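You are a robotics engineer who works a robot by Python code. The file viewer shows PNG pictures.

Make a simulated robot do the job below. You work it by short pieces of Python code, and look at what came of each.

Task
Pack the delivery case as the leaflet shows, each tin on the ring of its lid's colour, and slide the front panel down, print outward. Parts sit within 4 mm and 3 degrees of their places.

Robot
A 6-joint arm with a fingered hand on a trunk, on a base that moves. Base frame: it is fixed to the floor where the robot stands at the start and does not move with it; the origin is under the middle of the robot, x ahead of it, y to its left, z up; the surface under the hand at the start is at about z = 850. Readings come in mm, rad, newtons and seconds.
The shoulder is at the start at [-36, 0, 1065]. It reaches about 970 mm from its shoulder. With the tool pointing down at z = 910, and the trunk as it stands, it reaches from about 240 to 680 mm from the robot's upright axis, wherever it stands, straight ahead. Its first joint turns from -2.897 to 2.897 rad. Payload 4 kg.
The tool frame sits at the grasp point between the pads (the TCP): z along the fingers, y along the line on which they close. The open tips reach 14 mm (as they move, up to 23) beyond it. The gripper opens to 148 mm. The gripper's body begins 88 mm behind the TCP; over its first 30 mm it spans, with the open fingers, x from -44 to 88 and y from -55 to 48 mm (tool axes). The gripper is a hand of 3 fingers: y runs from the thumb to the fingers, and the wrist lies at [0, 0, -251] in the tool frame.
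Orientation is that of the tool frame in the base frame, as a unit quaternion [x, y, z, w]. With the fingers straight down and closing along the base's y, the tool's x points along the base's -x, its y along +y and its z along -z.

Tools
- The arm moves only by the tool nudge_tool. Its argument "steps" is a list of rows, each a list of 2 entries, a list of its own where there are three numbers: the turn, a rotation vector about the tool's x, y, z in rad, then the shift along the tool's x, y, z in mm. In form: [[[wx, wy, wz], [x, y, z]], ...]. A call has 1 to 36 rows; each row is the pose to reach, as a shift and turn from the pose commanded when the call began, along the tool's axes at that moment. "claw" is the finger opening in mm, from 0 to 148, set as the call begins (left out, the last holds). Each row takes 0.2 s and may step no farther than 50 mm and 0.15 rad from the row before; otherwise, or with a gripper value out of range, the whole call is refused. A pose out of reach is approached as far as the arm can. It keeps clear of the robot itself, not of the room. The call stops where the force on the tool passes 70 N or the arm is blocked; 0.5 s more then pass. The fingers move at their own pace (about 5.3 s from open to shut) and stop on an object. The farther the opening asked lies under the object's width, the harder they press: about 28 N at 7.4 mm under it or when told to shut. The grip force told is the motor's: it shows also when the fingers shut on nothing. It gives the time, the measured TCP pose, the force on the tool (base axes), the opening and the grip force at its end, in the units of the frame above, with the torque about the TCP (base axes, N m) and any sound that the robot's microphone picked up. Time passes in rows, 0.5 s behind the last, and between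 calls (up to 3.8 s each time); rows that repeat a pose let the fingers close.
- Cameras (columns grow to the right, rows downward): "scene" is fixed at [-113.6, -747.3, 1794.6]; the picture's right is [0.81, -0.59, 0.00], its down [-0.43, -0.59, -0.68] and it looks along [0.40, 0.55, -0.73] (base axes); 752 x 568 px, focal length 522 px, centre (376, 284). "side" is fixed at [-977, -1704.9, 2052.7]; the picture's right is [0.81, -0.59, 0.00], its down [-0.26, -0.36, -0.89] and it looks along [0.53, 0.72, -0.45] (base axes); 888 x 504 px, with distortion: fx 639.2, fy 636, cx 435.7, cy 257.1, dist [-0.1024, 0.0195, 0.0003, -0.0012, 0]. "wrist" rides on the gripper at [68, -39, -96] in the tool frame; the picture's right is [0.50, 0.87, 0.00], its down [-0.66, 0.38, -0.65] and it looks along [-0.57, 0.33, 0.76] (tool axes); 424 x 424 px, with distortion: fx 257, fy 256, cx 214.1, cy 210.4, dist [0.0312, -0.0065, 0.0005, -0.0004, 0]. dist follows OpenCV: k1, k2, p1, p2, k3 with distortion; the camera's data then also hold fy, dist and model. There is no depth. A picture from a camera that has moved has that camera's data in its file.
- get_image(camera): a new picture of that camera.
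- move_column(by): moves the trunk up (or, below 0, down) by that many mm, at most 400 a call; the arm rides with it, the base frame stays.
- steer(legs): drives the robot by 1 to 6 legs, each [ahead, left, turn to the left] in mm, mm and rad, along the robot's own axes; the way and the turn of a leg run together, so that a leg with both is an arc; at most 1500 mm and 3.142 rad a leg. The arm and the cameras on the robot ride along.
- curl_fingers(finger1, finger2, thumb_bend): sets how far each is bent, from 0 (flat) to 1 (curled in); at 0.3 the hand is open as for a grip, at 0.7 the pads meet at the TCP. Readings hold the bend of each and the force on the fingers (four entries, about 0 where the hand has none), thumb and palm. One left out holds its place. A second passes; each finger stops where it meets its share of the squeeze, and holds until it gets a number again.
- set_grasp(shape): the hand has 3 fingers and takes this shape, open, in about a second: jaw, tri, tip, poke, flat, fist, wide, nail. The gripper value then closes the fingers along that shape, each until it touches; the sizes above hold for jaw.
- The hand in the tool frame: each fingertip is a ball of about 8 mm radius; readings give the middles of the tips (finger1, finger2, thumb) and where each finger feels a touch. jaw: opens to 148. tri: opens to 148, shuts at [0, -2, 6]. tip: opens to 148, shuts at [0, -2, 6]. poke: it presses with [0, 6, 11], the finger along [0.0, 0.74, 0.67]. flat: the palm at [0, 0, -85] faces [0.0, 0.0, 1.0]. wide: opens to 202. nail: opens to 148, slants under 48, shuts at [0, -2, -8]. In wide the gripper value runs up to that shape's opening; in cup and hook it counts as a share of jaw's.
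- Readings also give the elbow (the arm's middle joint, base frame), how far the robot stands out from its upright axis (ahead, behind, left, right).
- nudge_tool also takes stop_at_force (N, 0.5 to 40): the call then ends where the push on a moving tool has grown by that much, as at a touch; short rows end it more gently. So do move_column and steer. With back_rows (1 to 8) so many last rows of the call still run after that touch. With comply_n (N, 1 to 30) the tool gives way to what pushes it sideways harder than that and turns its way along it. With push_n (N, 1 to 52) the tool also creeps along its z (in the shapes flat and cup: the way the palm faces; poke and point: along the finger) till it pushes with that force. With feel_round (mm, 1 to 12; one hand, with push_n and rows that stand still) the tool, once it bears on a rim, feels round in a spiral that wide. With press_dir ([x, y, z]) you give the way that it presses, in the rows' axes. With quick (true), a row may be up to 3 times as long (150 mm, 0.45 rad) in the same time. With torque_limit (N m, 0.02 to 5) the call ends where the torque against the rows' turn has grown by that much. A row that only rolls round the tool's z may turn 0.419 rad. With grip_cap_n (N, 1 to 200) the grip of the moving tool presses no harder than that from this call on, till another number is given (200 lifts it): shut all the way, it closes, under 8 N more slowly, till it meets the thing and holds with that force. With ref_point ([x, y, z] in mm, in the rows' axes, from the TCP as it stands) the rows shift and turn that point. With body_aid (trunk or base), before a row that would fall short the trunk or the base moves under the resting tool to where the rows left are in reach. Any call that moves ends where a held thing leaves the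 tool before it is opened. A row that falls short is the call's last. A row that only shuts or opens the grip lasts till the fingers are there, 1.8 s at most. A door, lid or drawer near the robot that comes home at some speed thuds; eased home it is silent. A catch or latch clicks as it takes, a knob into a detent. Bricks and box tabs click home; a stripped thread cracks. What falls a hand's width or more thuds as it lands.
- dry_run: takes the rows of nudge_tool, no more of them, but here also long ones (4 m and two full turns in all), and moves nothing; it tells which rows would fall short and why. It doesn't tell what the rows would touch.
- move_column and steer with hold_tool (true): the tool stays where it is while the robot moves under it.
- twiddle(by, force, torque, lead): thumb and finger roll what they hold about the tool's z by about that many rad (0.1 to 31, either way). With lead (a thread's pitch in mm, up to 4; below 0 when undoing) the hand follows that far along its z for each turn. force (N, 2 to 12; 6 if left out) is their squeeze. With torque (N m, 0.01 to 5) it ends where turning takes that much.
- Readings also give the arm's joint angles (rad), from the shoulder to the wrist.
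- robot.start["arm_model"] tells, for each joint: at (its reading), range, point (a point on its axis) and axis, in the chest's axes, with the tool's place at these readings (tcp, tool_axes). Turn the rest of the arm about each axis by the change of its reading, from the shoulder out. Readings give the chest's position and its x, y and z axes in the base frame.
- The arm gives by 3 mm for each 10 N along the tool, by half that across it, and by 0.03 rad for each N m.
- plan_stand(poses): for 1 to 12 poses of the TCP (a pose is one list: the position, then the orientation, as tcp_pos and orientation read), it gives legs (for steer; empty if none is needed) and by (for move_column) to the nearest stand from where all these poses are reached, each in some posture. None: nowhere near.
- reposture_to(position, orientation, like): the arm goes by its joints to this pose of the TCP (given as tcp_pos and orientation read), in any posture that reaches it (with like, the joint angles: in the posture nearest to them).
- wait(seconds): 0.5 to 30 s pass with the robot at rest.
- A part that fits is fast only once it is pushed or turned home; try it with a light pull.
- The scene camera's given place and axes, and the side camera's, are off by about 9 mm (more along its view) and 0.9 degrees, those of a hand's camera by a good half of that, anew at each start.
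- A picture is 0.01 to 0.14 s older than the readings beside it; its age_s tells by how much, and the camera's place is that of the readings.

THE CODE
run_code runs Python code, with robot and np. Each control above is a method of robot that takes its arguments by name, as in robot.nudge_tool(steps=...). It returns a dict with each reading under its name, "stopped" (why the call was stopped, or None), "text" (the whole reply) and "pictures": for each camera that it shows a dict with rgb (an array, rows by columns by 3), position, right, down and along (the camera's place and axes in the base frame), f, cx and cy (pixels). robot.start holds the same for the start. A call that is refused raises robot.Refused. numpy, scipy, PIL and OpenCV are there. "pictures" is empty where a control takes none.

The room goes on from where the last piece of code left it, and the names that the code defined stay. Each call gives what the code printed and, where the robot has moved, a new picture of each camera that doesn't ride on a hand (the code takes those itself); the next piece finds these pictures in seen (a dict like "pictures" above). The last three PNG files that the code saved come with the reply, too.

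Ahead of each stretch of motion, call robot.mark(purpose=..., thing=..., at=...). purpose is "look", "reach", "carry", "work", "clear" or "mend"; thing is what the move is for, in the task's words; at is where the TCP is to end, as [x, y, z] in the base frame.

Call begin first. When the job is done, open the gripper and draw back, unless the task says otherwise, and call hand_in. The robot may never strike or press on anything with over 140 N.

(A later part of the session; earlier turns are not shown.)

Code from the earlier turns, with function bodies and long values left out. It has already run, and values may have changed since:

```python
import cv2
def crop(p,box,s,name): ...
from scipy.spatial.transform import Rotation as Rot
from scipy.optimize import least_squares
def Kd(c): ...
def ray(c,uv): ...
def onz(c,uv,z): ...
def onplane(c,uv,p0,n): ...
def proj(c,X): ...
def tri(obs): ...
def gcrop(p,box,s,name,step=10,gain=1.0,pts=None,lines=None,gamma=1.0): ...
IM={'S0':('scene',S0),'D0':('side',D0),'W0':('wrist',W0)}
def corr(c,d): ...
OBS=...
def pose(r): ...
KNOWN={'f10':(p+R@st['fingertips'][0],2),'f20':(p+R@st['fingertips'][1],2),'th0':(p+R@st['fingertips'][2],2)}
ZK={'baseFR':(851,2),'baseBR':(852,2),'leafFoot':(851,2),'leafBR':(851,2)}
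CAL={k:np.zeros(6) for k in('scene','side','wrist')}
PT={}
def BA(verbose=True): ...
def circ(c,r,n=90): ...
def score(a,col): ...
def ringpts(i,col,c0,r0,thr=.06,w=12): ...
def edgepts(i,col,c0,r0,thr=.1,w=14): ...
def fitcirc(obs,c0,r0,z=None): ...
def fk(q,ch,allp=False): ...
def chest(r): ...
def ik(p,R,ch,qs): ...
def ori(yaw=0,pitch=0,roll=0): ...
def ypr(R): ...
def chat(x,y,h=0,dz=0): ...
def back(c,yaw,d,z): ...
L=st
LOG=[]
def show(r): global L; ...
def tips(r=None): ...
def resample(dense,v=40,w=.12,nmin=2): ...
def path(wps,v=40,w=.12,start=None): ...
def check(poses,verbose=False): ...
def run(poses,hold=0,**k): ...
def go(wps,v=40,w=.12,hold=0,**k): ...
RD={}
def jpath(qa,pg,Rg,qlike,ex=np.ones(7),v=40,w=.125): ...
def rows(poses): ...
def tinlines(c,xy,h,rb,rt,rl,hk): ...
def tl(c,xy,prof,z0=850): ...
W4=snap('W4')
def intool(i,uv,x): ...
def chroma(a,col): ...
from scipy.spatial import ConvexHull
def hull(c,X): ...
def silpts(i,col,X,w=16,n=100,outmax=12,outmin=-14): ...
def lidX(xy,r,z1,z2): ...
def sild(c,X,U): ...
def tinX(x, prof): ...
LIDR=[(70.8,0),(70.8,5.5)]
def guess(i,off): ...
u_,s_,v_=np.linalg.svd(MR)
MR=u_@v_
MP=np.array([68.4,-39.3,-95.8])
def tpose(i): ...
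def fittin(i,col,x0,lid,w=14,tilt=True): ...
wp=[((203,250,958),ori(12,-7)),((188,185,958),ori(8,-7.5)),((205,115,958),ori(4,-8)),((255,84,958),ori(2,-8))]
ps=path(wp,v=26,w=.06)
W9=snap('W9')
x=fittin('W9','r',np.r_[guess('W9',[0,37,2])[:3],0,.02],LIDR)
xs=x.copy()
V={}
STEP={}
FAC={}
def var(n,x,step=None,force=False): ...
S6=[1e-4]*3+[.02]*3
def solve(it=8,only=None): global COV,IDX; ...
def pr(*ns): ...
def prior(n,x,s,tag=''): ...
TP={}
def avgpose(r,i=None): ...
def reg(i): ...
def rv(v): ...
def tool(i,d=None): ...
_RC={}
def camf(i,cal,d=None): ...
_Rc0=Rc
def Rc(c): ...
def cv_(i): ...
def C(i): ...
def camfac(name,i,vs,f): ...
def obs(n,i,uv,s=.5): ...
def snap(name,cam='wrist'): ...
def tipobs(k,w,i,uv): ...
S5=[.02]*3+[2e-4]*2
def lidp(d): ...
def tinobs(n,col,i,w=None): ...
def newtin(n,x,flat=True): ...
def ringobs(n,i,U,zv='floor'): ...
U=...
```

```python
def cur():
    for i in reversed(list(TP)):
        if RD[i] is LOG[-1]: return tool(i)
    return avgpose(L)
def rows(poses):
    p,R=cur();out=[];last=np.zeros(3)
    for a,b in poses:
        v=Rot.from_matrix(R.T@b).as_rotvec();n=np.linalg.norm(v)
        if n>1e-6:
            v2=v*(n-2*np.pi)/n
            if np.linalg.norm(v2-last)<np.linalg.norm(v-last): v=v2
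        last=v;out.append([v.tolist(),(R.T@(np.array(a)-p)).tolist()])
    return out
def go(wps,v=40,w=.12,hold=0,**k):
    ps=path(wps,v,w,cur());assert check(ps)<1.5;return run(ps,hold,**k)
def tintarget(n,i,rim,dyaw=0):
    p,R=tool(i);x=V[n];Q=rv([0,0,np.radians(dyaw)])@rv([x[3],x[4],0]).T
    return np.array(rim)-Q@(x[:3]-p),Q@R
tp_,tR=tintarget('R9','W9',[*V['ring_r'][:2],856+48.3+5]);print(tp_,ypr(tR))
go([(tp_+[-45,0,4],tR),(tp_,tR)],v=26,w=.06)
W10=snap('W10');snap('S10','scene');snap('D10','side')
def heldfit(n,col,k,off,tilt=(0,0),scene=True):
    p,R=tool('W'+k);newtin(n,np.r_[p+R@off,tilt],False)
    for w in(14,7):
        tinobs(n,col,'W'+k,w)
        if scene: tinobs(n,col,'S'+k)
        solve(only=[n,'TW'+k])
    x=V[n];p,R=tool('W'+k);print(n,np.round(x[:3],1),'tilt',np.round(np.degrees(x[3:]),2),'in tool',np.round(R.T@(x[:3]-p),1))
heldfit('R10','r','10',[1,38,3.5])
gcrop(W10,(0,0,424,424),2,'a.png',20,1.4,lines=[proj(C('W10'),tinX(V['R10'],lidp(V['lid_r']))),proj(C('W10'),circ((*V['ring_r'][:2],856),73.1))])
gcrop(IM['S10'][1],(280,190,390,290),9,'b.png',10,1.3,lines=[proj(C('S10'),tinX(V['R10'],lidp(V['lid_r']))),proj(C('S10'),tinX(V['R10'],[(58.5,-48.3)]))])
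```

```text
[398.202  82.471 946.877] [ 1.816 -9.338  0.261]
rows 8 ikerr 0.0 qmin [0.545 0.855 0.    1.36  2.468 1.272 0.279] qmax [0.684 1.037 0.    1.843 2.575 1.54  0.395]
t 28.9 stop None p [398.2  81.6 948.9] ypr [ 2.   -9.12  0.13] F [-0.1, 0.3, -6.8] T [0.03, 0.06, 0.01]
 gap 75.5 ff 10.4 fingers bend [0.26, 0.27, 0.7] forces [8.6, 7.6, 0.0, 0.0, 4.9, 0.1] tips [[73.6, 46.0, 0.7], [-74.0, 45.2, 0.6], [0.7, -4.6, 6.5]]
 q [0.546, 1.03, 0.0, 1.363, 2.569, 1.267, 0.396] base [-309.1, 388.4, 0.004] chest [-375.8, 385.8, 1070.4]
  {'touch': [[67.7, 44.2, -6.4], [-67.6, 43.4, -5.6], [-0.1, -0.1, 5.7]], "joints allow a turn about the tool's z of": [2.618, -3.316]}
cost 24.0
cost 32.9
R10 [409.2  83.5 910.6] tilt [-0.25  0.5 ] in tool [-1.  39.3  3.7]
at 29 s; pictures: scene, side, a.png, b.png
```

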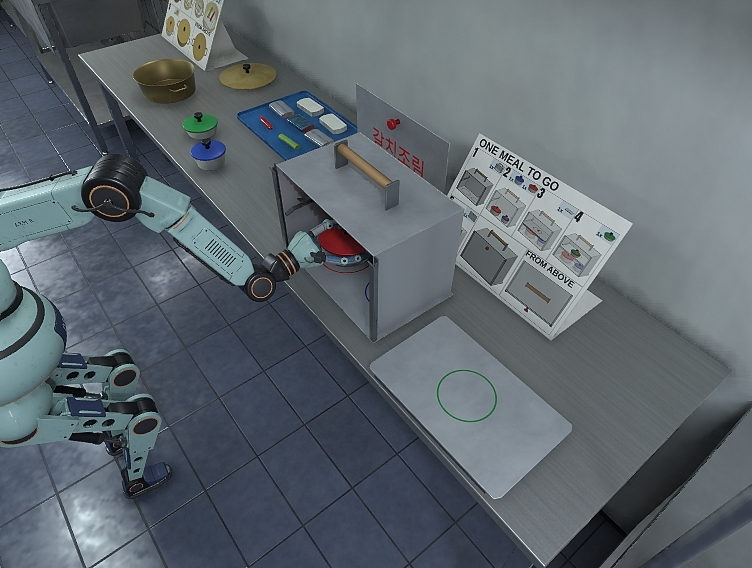

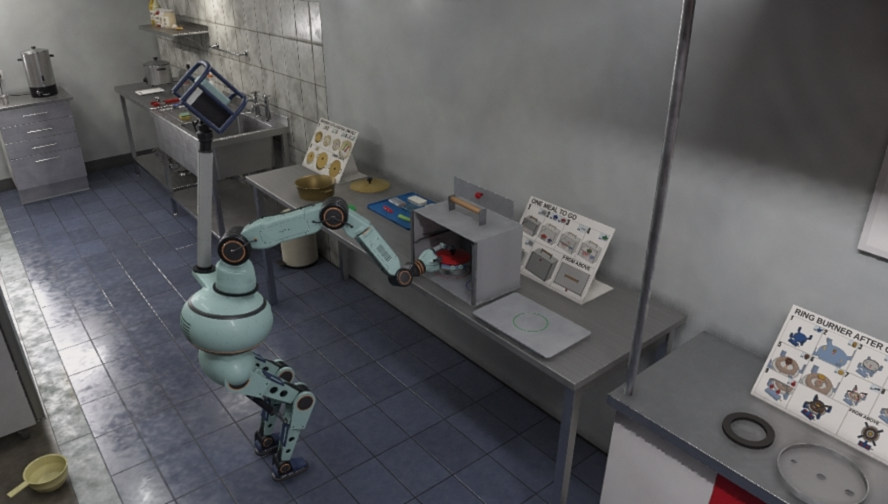

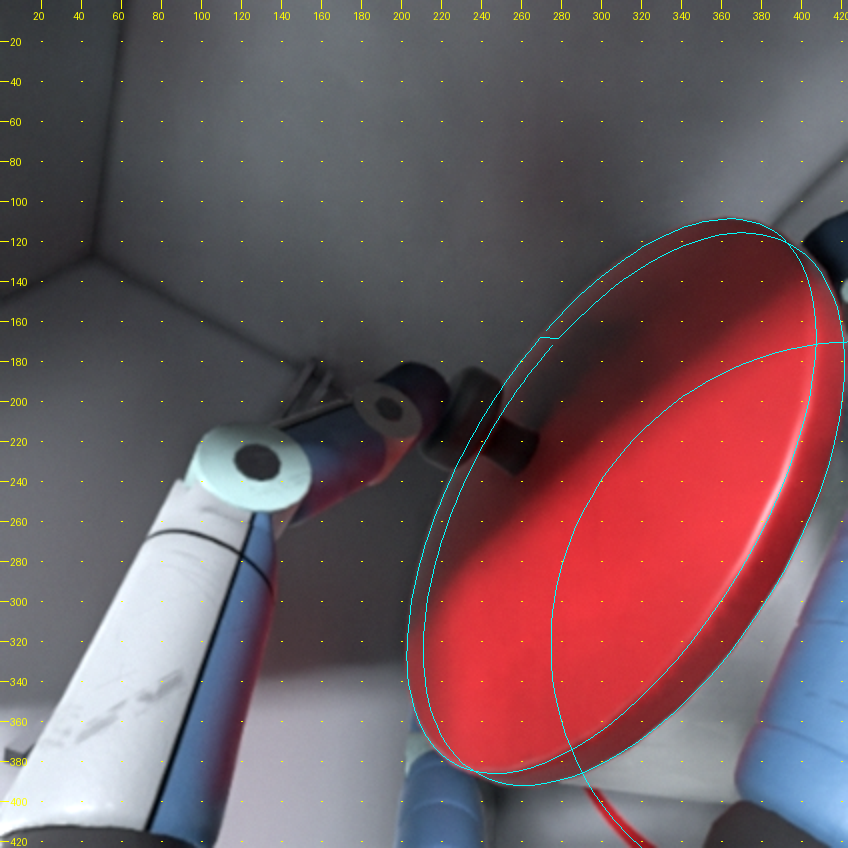

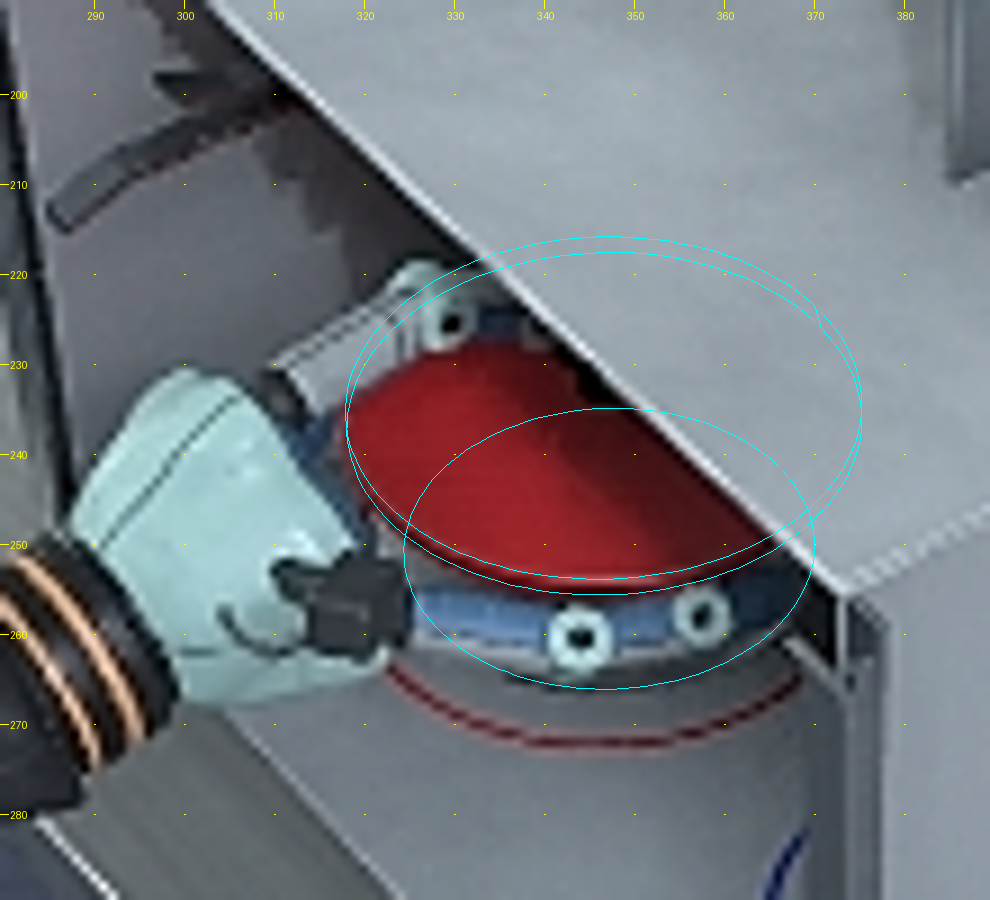

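```python
p,R=cur()
run([(p+[0,0,-d],R) for d in (2,4,5.5,7,8,9,10,11,12)],stop_at_force=5)
W11=snap('W11');snap('S11','scene')
heldfit('R11','r','11',[-1,38,3.5])
gcrop(W11,(0,0,424,424),2,'a.png',20,1.4,lines=[proj(C('W11'),tinX(V['R11'],lidp(V['lid_r']))),proj(C('W11'),circ((*V['ring_r'][:2],856),73.1))])
```

```text
t 30.7 stop stopped in row 7: the force on the tool changed by as much as was asked; the commanded pose now lies on the row's line, as far along as the tool got p [399.6  83.  943.5] ypr [ 1.89 -9.7   0.13] F [-0.2, 0.2, -2.3] T [0.0, 0.01, 0.02]
 gap 75.6 ff 10.3 fingers bend [0.26, 0.27, 0.7] forces [7.5, 7.5, 0.0, 0.0, 5.7, 0.0] tips [[75.7, 44.7, 1.5], [-72.7, 43.7, 1.3], [-0.1, -6.0, 7.4]]
 q [0.545, 1.049, 0.0, 1.351, 2.576, 1.281, 0.391] base [-309.1, 388.4, 0.004] chest [-376.1, 385.9, 1070.4]
  {'touch': [[68.6, 43.4, -6.0], [-66.4, 42.8, -5.2], [0.0, -1.4, 6.2]], "joints allow a turn about the tool's z of": [2.618, -3.316], 'stopped in row 7': "the force on the tool changed by as much as was asked; the commanded pose now lies on the row's line, as far along as the tool got"}
cost 28.6
cost 27.6
R11 [409.3  84.2 906.4] tilt [-0.05  0.31] in tool [-0.8 38.2  3.9]
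at 31 s; pictures: scene, side, a.png
```

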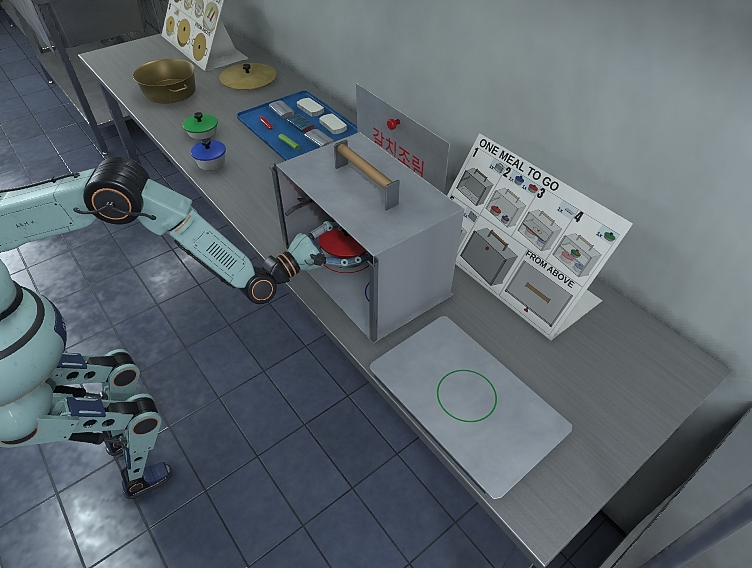

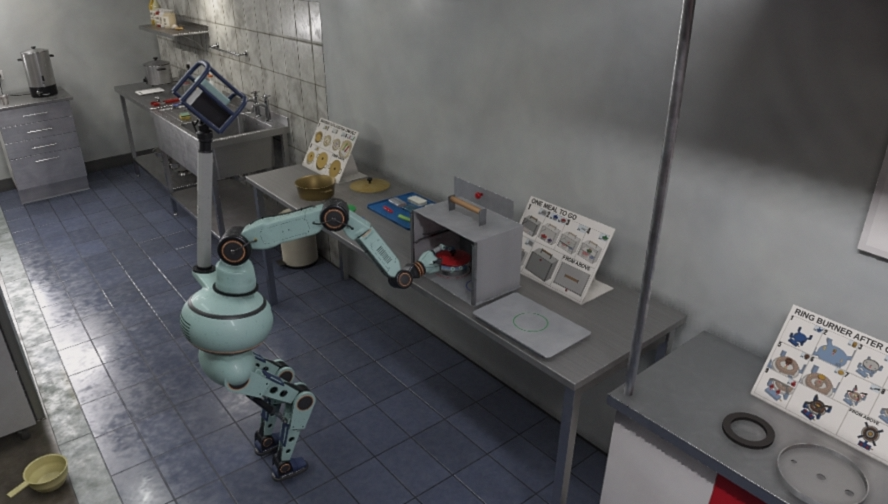

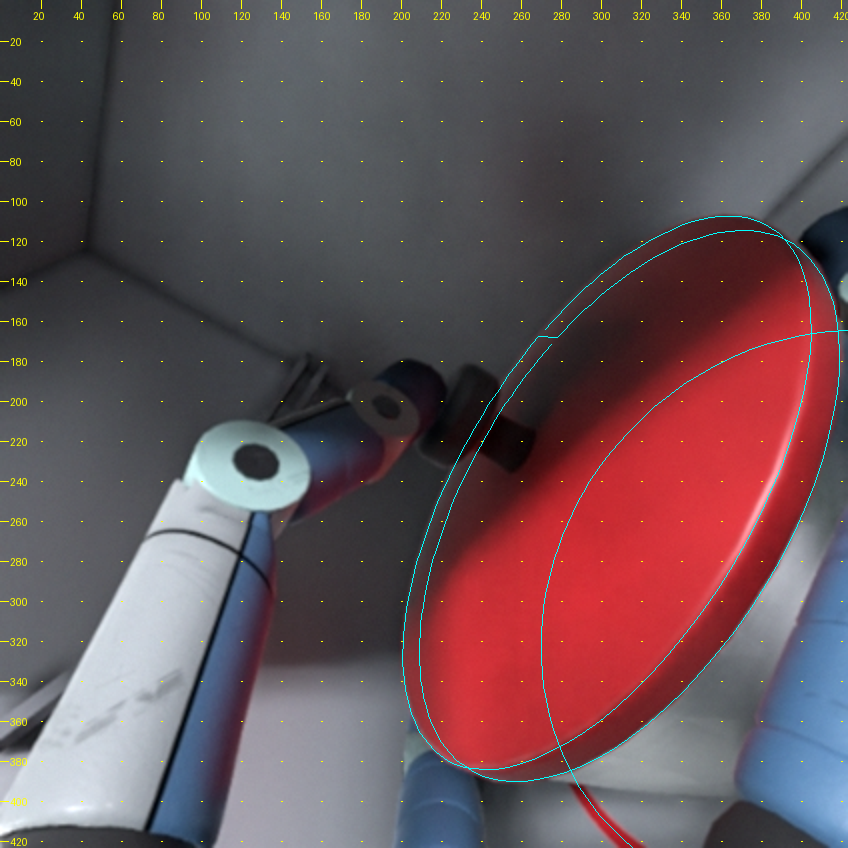

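```python
robot.mark(purpose='clear',thing='red tin',at=[235,70,950])
show(robot.curl_fingers(finger1=0.2,finger2=0.2,thumb_bend=0.55))
if max(L['finger forces'])<1:
    p,R=cur()
    go([(p+[-40,-1,-1],R),(p+[-100,-10,2],ori(2,-6)),((235,72,950),ori(3,-2))],v=28,w=.07)
    W12=snap('W12');snap('S12','scene');snap('D12','side')
    newtin('R12',V['R11'][:3])
    for i in('W12','S12'): tinobs('R12','r',i)
    solve(only=['R12','TW12']);pr('R12')
    gcrop(W12,(0,0,424,424),3,'a.png',20,1.4,gamma=.8,lines=[proj(C('W12'),tinX(V['R12'],lidp(V['lid_r']))),proj(C('W12'),circ((*V['ring_r'][:2],856),73.1))])
    gcrop(IM['S12'][1],(280,190,390,290),9,'b.png',10,1.3,lines=[proj(C('S12'),tinX(V['R12'],lidp(V['lid_r']))),proj(C('S12'),tinX(V['R12'],[(58.5,-48.3)]))])
```

```text
t 32.0 stop None p [397.5  80.7 943.1] ypr [ 2.   -9.81  0.12] F [0.4, 0.6, -0.9] T [0.03, 0.02, -0.02]
 gap 98.7 ff 0.1 fingers bend [0.2, 0.2, 0.56] forces [0.0, 0.0, 0.0, 0.0, 0.0, 0.0] tips [[80.7, 47.4, -0.4], [-81.3, 47.7, 0.0], [0.0, -32.8, 4.0]]
 q [0.546, 1.051, 0.0, 1.351, 2.576, 1.285, 0.391] base [-309.1, 388.4, 0.004] chest [-376.3, 386.0, 1070.4]
  {'mean force': [-0.2, -0.1, -0.74]}
rows 8 ikerr 0.0 qmin [0.555 0.806 0.    1.384 2.351 1.307 0.305] qmax [0.758 1.04  0.    1.897 2.571 1.47  0.383]
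t 34.0 stop None p [236.2  74.5 950.5] ypr [ 2.92 -1.78  0.13] F [0.8, 0.1, -0.1] T [-0.04, 0.02, -0.01]
 gap 98.8 ff 0.2 fingers bend [0.2, 0.2, 0.55] forces [0.1, 0.0, 0.1, 0.1, 0.0, 0.0] tips [[80.7, 47.4, -0.4], [-81.3, 47.7, 0.0], [0.0, -32.1, 4.7]]
 q [0.754, 0.799, 0.0, 1.906, 2.354, 1.468, 0.305] base [-309.1, 388.4, 0.004] chest [-375.6, 385.5, 1069.0]
  {"joints allow a turn about the tool's z of": [2.618, -3.316]}
cost 33.0
R12 [409.57, 84.83, 904.88, -0.0, 0.0] +- [0.57, 0.62, 0.65, 0.0, 0.0]
at 34 s; pictures: scene, side, a.png, b.png
```

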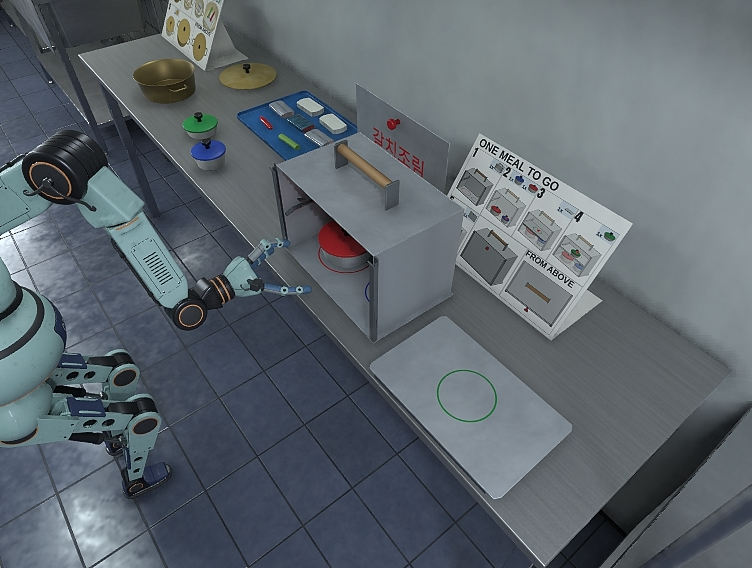

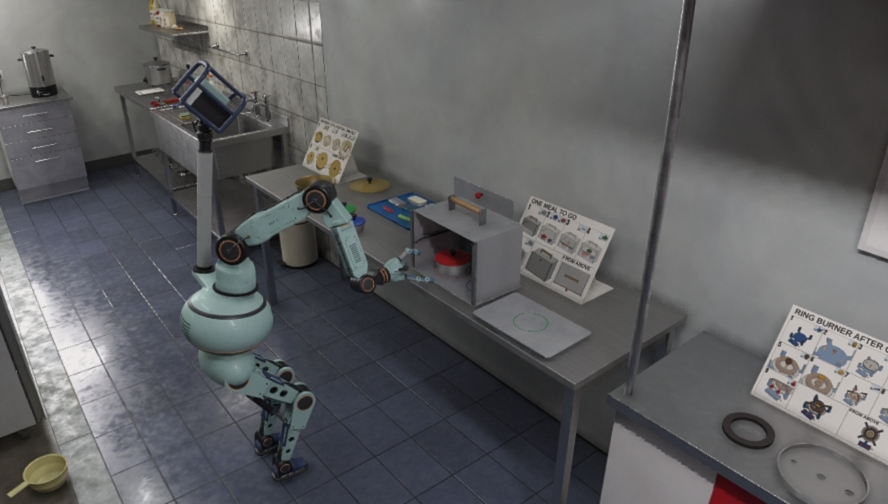

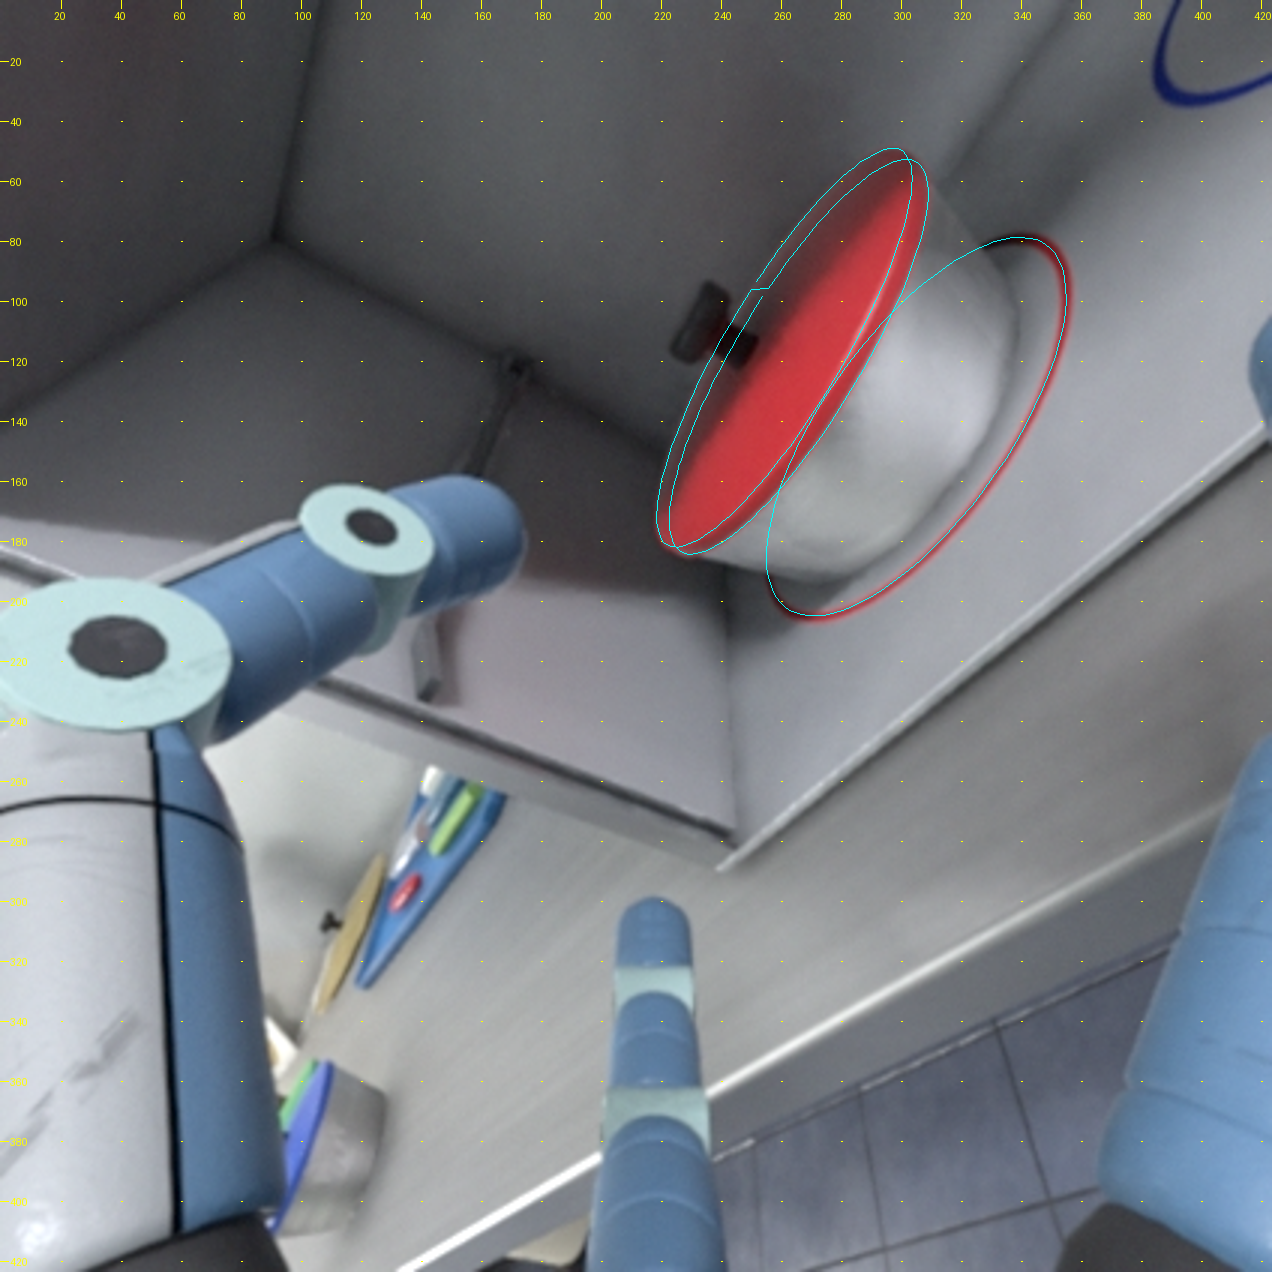

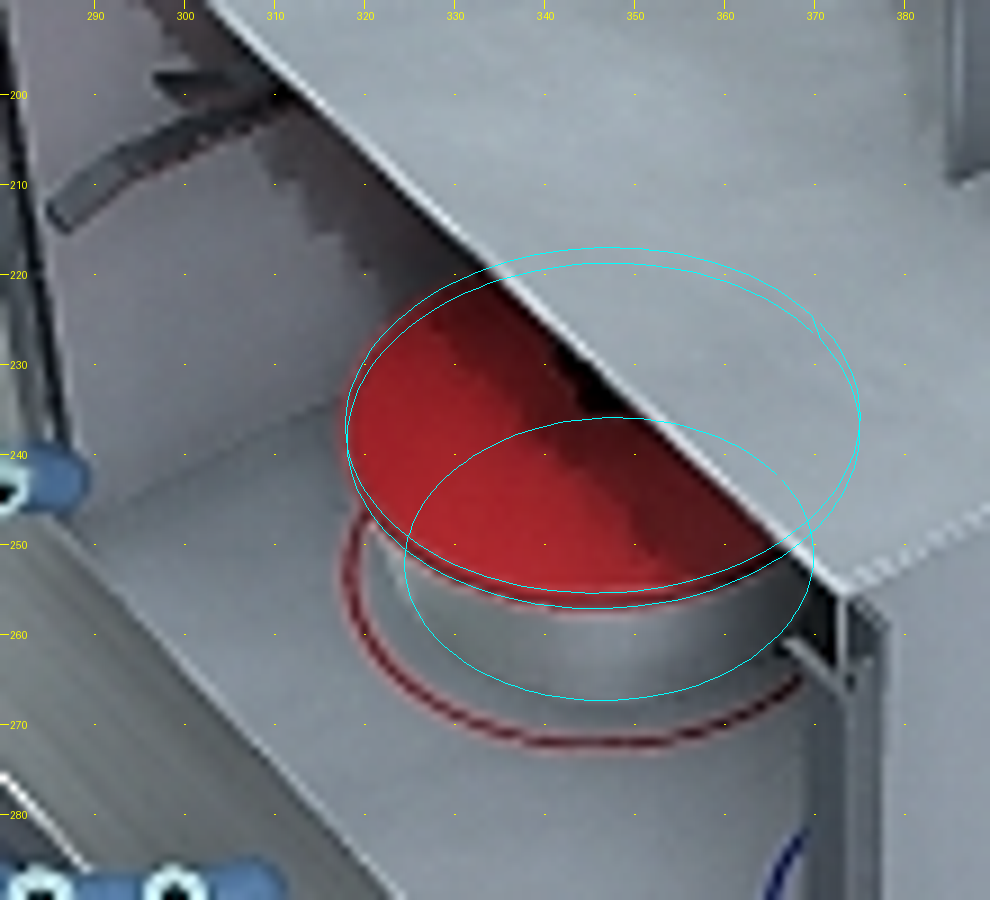

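```python
def ringsel(i,col,n,z,w=6,thr=.06):
    U=ringpts(i,col,(*V[n][:2],z),V[n][2],thr,w);return U
for i in('W10','W11','W12'):
    U=ringsel(i,'r','ring_r',856)
    if i!='W12': U=U[U[:,1]>395]
    print(i,len(U));ringobs('ring_r',i,U)
U=ringsel('W12','b','ring_b',856,8);print(len(U));ringobs('ring_b','W12',U)
obs('potknob','W12',(107.2,306.3))
var('hr',[48.3]);var('table',[850]);prior('table',[850],[1.5])
FAC['h1']=(['R1','table','hr'],lambda a,t,h:(a[2:3]-t-h)/.1,False)
FAC['h2']=(['R12','floor','hr'],lambda a,t,h:(a[2:3]-t-h)/.3,False)
FAC['h3']=(['R0','table','hr'],lambda a,t,h:(a[2:3]-t-h)/.1,False)
solve()
pr('cal_scene','cal_wrist','R12','ring_r','ring_b','floor','table','hr','B0','G0','lid_r','lid_b','blueknob')
gcrop(W4,(100,230,220,370),8,'a.png',10,1.5,lines=tl(C('W4'),V['B0'],[(41,0),(48.5,42),(51,42),(51,48),(14,72),(11,76)]))
gcrop(W12,(210,40,370,220),6,'b.png',10,1.3,lines=[proj(C('W12'),tinX(V['R12'],[(58.5,-48.3)])),proj(C('W12'),circ((*V['ring_r'][:2],V['floor'][0]),V['ring_r'][2]))])
def diff(a,b,name='c.png'):
    d=np.abs(IM[a][1]['rgb'].astype(int)-IM[b][1]['rgb'].astype(int)).astype(np.uint8);gcrop(d,(130,40,650,520),2,name,20,3)
diff('S12','S1')
```

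```text
W10 3
W11 3
W12 69
24
cost 289.9
cal_scene [0.0068, -0.0063, 0.0058, 2.6181, 0.6127, 9.7849] +- [0.0014, 0.0013, 0.0014, 1.767, 1.879, 2.3454]
cal_wrist [0.0014, 0.0043, 0.0017, -0.8637, -4.1829, 0.4763] +- [0.0012, 0.0011, 0.0011, 0.5195, 0.6361, 1.1334]
R12 [408.82, 84.46, 905.24, -0.0, 0.0] +- [1.04, 0.93, 0.83, 0.0, 0.0]
ring_r [407.59, 83.57, 73.04] +- [0.89, 0.88, 0.22]
ring_b [411.32, -87.27, 54.62] +- [1.04, 1.31, 0.78]
floor [856.1] +- [0.82]
table [849.27] +- [0.84]
hr [49.11] +- [0.46]
B0 [289.89, 666.48, 891.93, -0.0, -0.0] +- [0.68, 1.02, 0.82, 0.0, 0.0]
G0 [338.72, 851.14, 879.75, -0.0, 0.0] +- [1.12, 1.41, 1.26, 0.0, 0.0]
lid_r [71.18, 5.86] +- [0.19, 0.2]
lid_b [51.07, 6.15] +- [0.26, 0.3]
blueknob [289.59, 665.85, 927.36] +- [0.84, 1.35, 1.02]
at 34 s; pictures: a.png, b.png, c.png
```

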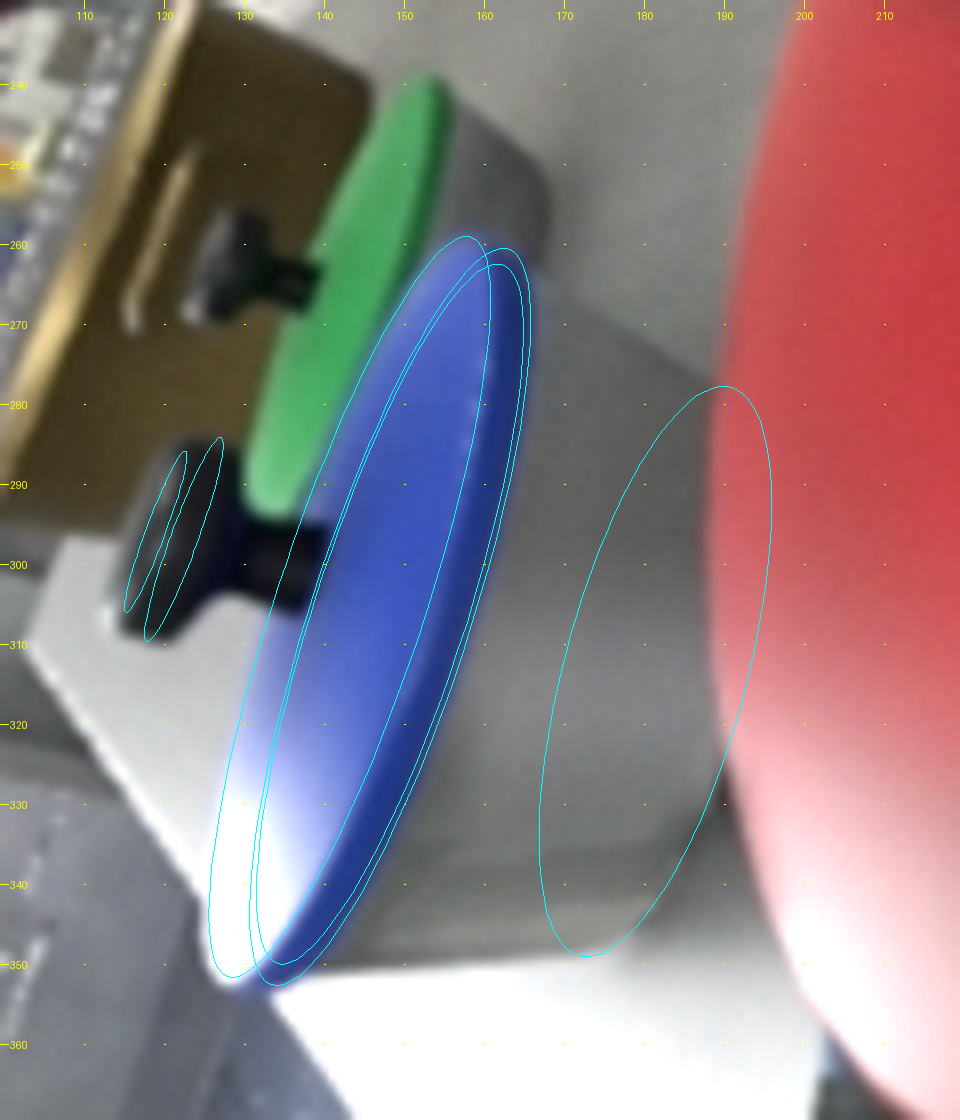

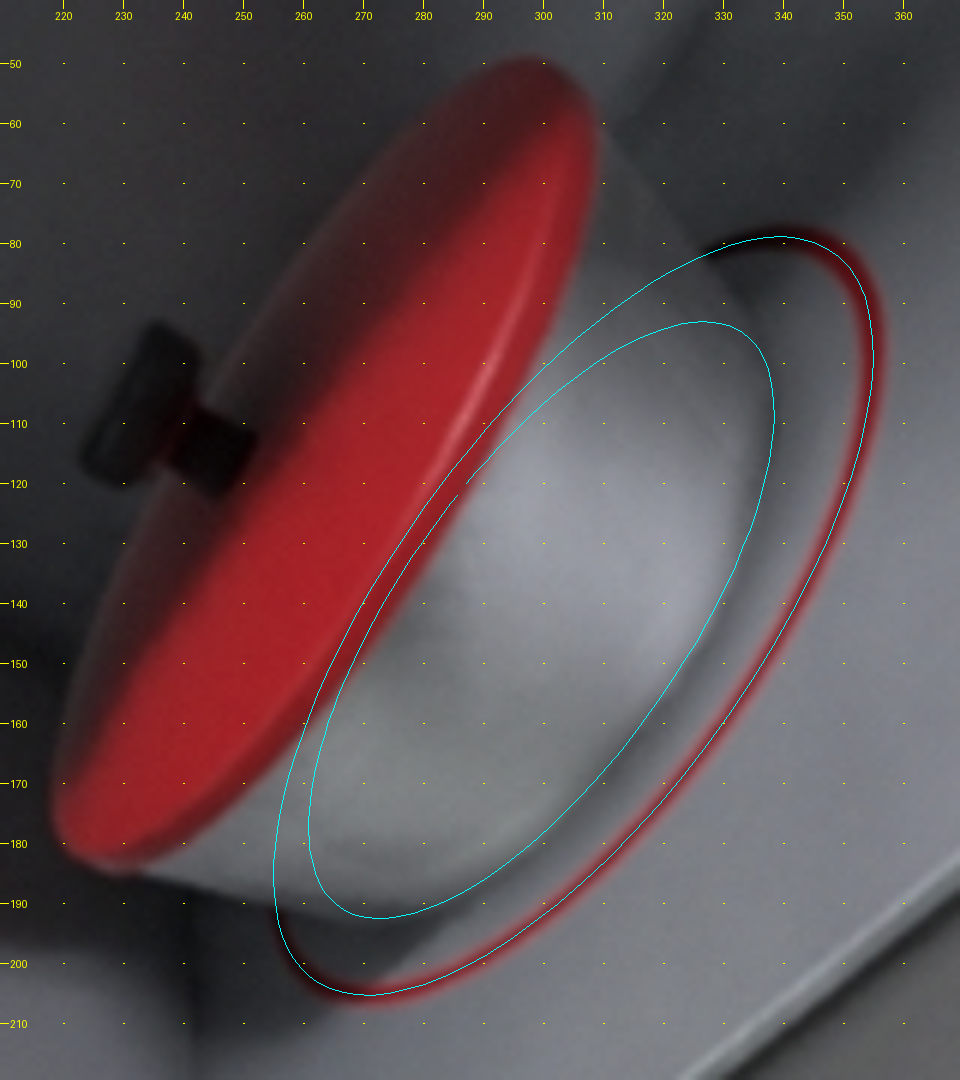

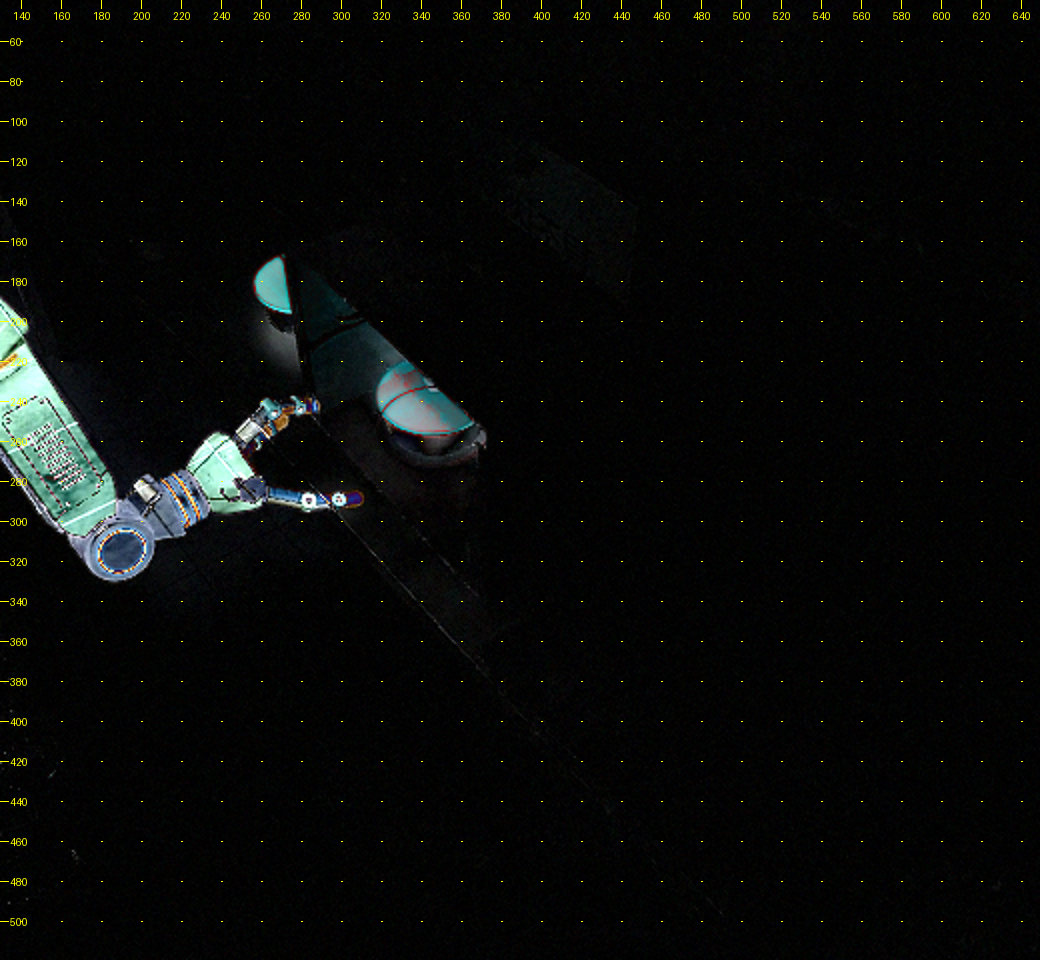

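```python
cB=V['B0'][:2].copy()
robot.mark(purpose='reach',thing='blue tin',at=list(map(float,back(cB,40,7,914.5))))
go([((218,260,945),ori(14,0)),((205,480,930),ori(33,0)),(back(cB,40,90,916),ori(40,0))],v=42,w=.12,grip_cap_n=20)
W13=snap('W13');snap('S13','scene')
newtin('B1',V['B0'][:3])
for i in('W13','S13'): tinobs('B1','b',i)
solve(only=['B1','TW13']);pr('B1','TW13')
gcrop(W13,(0,0,424,424),3,'a.png',20,1.3,lines=tl(C('W13'),V['B1'],[(41.5,0),(49.5,42),(51,42),(51,48),(14,73),(11,77)])+tl(C('W13'),V['G0'],[(45,0),(55,30),(55,36),(14,61),(11,65)]))
```

```text
rows 15 ikerr 0.0 qmin [-0.152  0.68   0.     1.94   2.357  1.477 -0.   ] qmax [0.739 0.784 0.    2.295 2.596 1.605 0.289]
t 37.4 stop None p [219.6 605.9 915.6] ypr [39.95  0.14  0.11] F [-0.8, 0.6, 0.3] T [-0.01, 0.0, 0.0]
 gap 98.0 ff 0.1 fingers bend [0.2, 0.2, 0.55] forces [0.0, 0.0, 0.1, 0.1, 0.0, 0.0] tips [[80.7, 47.4, -0.4], [-81.3, 47.7, 0.0], [-0.4, -31.7, 3.5]]
 q [-0.147, 0.757, 0.0, 2.162, 2.59, 1.513, 0.007] base [-309.1, 388.4, 0.004] chest [-375.5, 385.4, 1069.0]
  {"joints allow a turn about the tool's z of": [2.967, -2.967]}
cost 9.2
B1 [288.9, 665.25, 892.69, 0.0, -0.0] +- [0.53, 0.8, 0.57, 0.0, 0.0]
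TW13 [-0.0, 0.0, -0.0, 0.53, 0.06, 0.28] +- [0.0, 0.0, 0.0, 0.5, 0.62, 0.48]
at 37 s; pictures: scene, side, a.png
```

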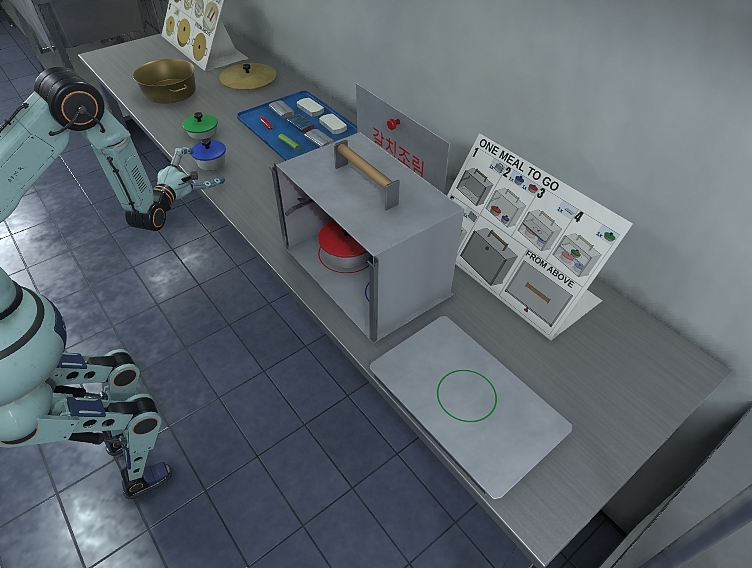

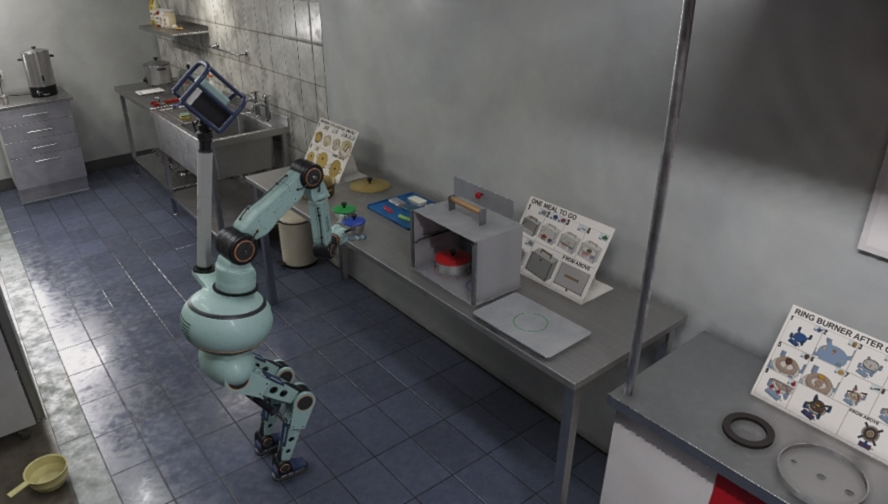

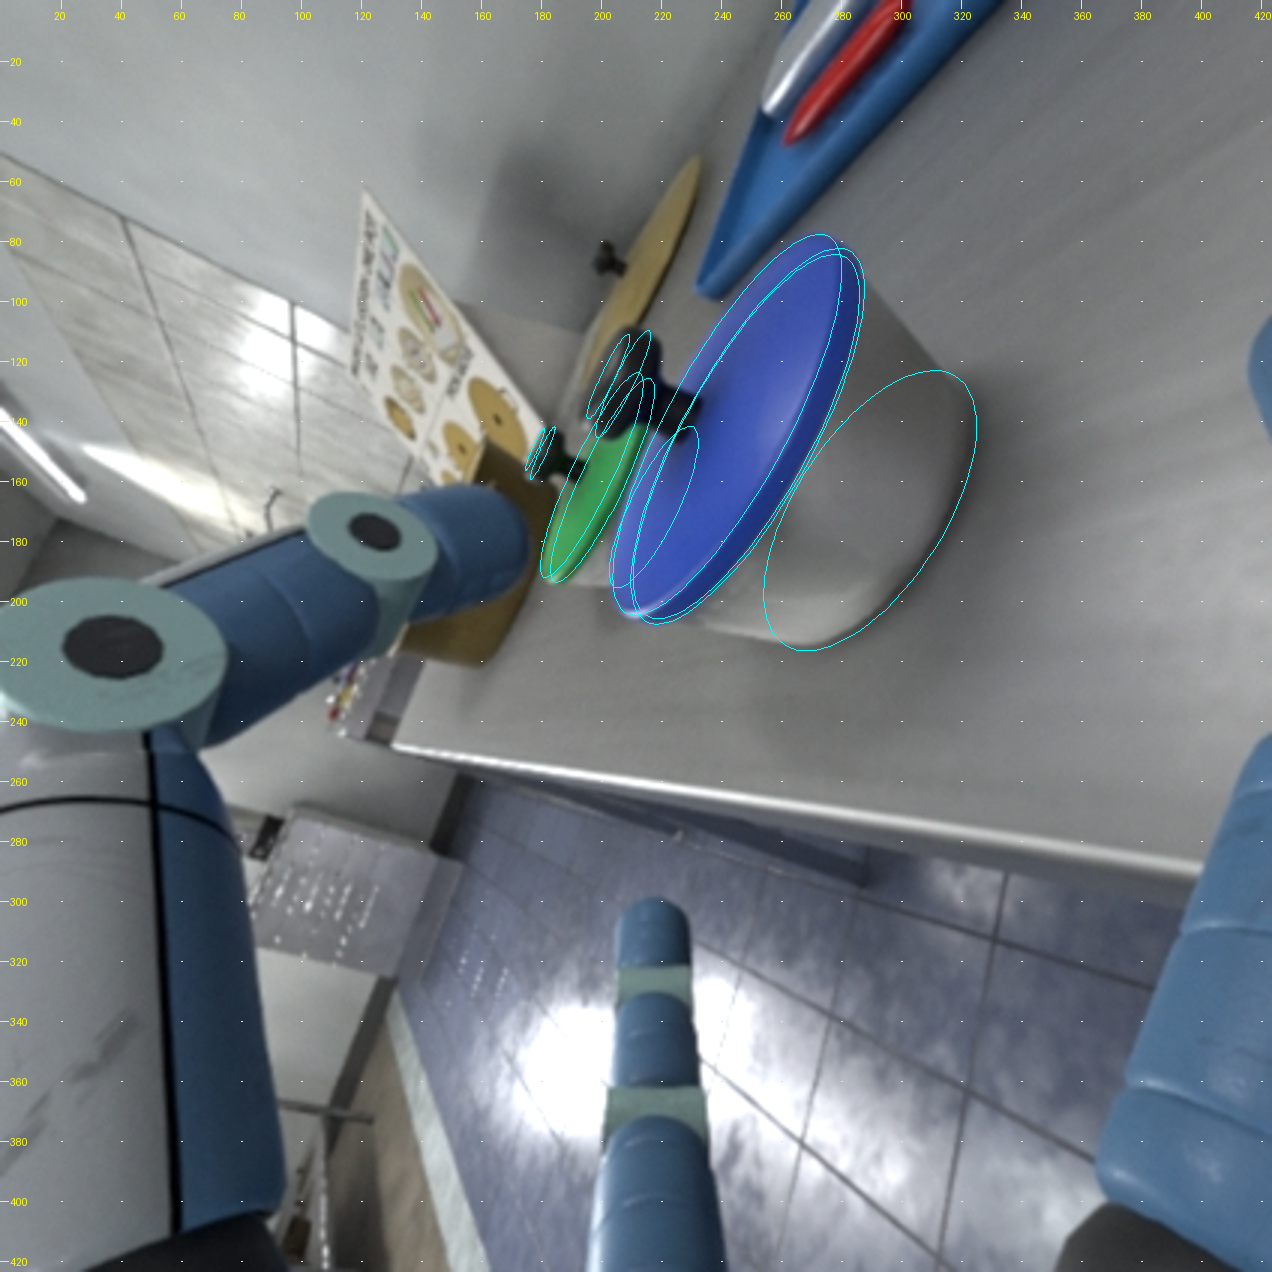

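```python
cB=(V['B0'][:2]+V['B1'][:2])/2
go([(back(cB,40,5,914.5),ori(40,0))],v=24,w=.06)
W14=snap('W14');heldfit('B14','b','14',[0,22,5],scene=False)
p,R=tool('W14');o=R.T@(V['B14'][:3]-p)
if abs(o[0])<3.5 and abs(o[2]-5)<3.5:
    show(robot.curl_fingers(finger1=0.48,finger2=0.48,thumb_bend=0.66))
    W15=snap('W15');heldfit('B15','b','15',[0,22,5],scene=False)
    gcrop(W15,(0,0,424,424),2,'a.png',20,1.3,lines=[proj(C('W15'),tinX(V['B15'],lidp(V['lid_b'])))],pts=proj(C('W15'),tips()))
```

```text
rows 6 ikerr 0.0 qmin [-0.245  0.758  0.     1.91   2.601  1.329  0.014] qmax [-0.158  0.814  0.     2.144  2.673  1.496  0.074]
t 39.0 stop None p [288.4 661.8 914.4] ypr [40.06  0.03  0.07] F [0.0, -0.9, -0.8] T [0.02, 0.0, -0.01]
 gap 98.0 ff 0.1 fingers bend [0.2, 0.2, 0.55] forces [0.0, 0.0, 0.0, 0.0, 0.1, 0.0] tips [[80.7, 47.4, -0.4], [-81.3, 47.7, 0.0], [-0.4, -31.7, 3.5]]
 q [-0.241, 0.819, 0.0, 1.902, 2.669, 1.325, 0.079] base [-309.1, 388.4, 0.004] chest [-375.5, 385.4, 1069.0]
  {"joints allow a turn about the tool's z of": [2.793, -2.967]}
cost 6.0
cost 6.8
B14 [289.  665.  891.8] tilt [-0.13  0.19] in tool [-1.3 21.9  3.2]
t 40.3 stop None p [288.2 661.6 921.7] ypr [40.06 -0.46 -0.23] F [-1.3, -1.7, 14.1] T [0.1, -0.16, -0.02]
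 gap 57.6 ff 9.7 fingers bend [0.4, 0.39, 0.66] forces [1.3, 1.8, 0.0, 0.1, 16.2, 0.0] tips [[55.1, 32.0, 8.7], [-56.4, 32.7, 9.2], [0.5, -15.0, 6.3]]
 q [-0.241, 0.81, 0.0, 1.902, 2.669, 1.328, 0.077] base [-309.1, 388.4, 0.004] chest [-377.0, 385.3, 1070.0]
  {'mean force': [-0.75, -0.7, 6.34], 'touch': [[50.4, 27.1, 9.4], [-51.5, 29.5, 9.0], [0.5, -9.8, 6.3]]}
cost 14.0
cost 12.3
B15 [289.6 665.1 893.2] tilt [-0.21  0.27] in tool [-1.4 28.2  3.2]
at 40 s; pictures: scene, side, a.png
```

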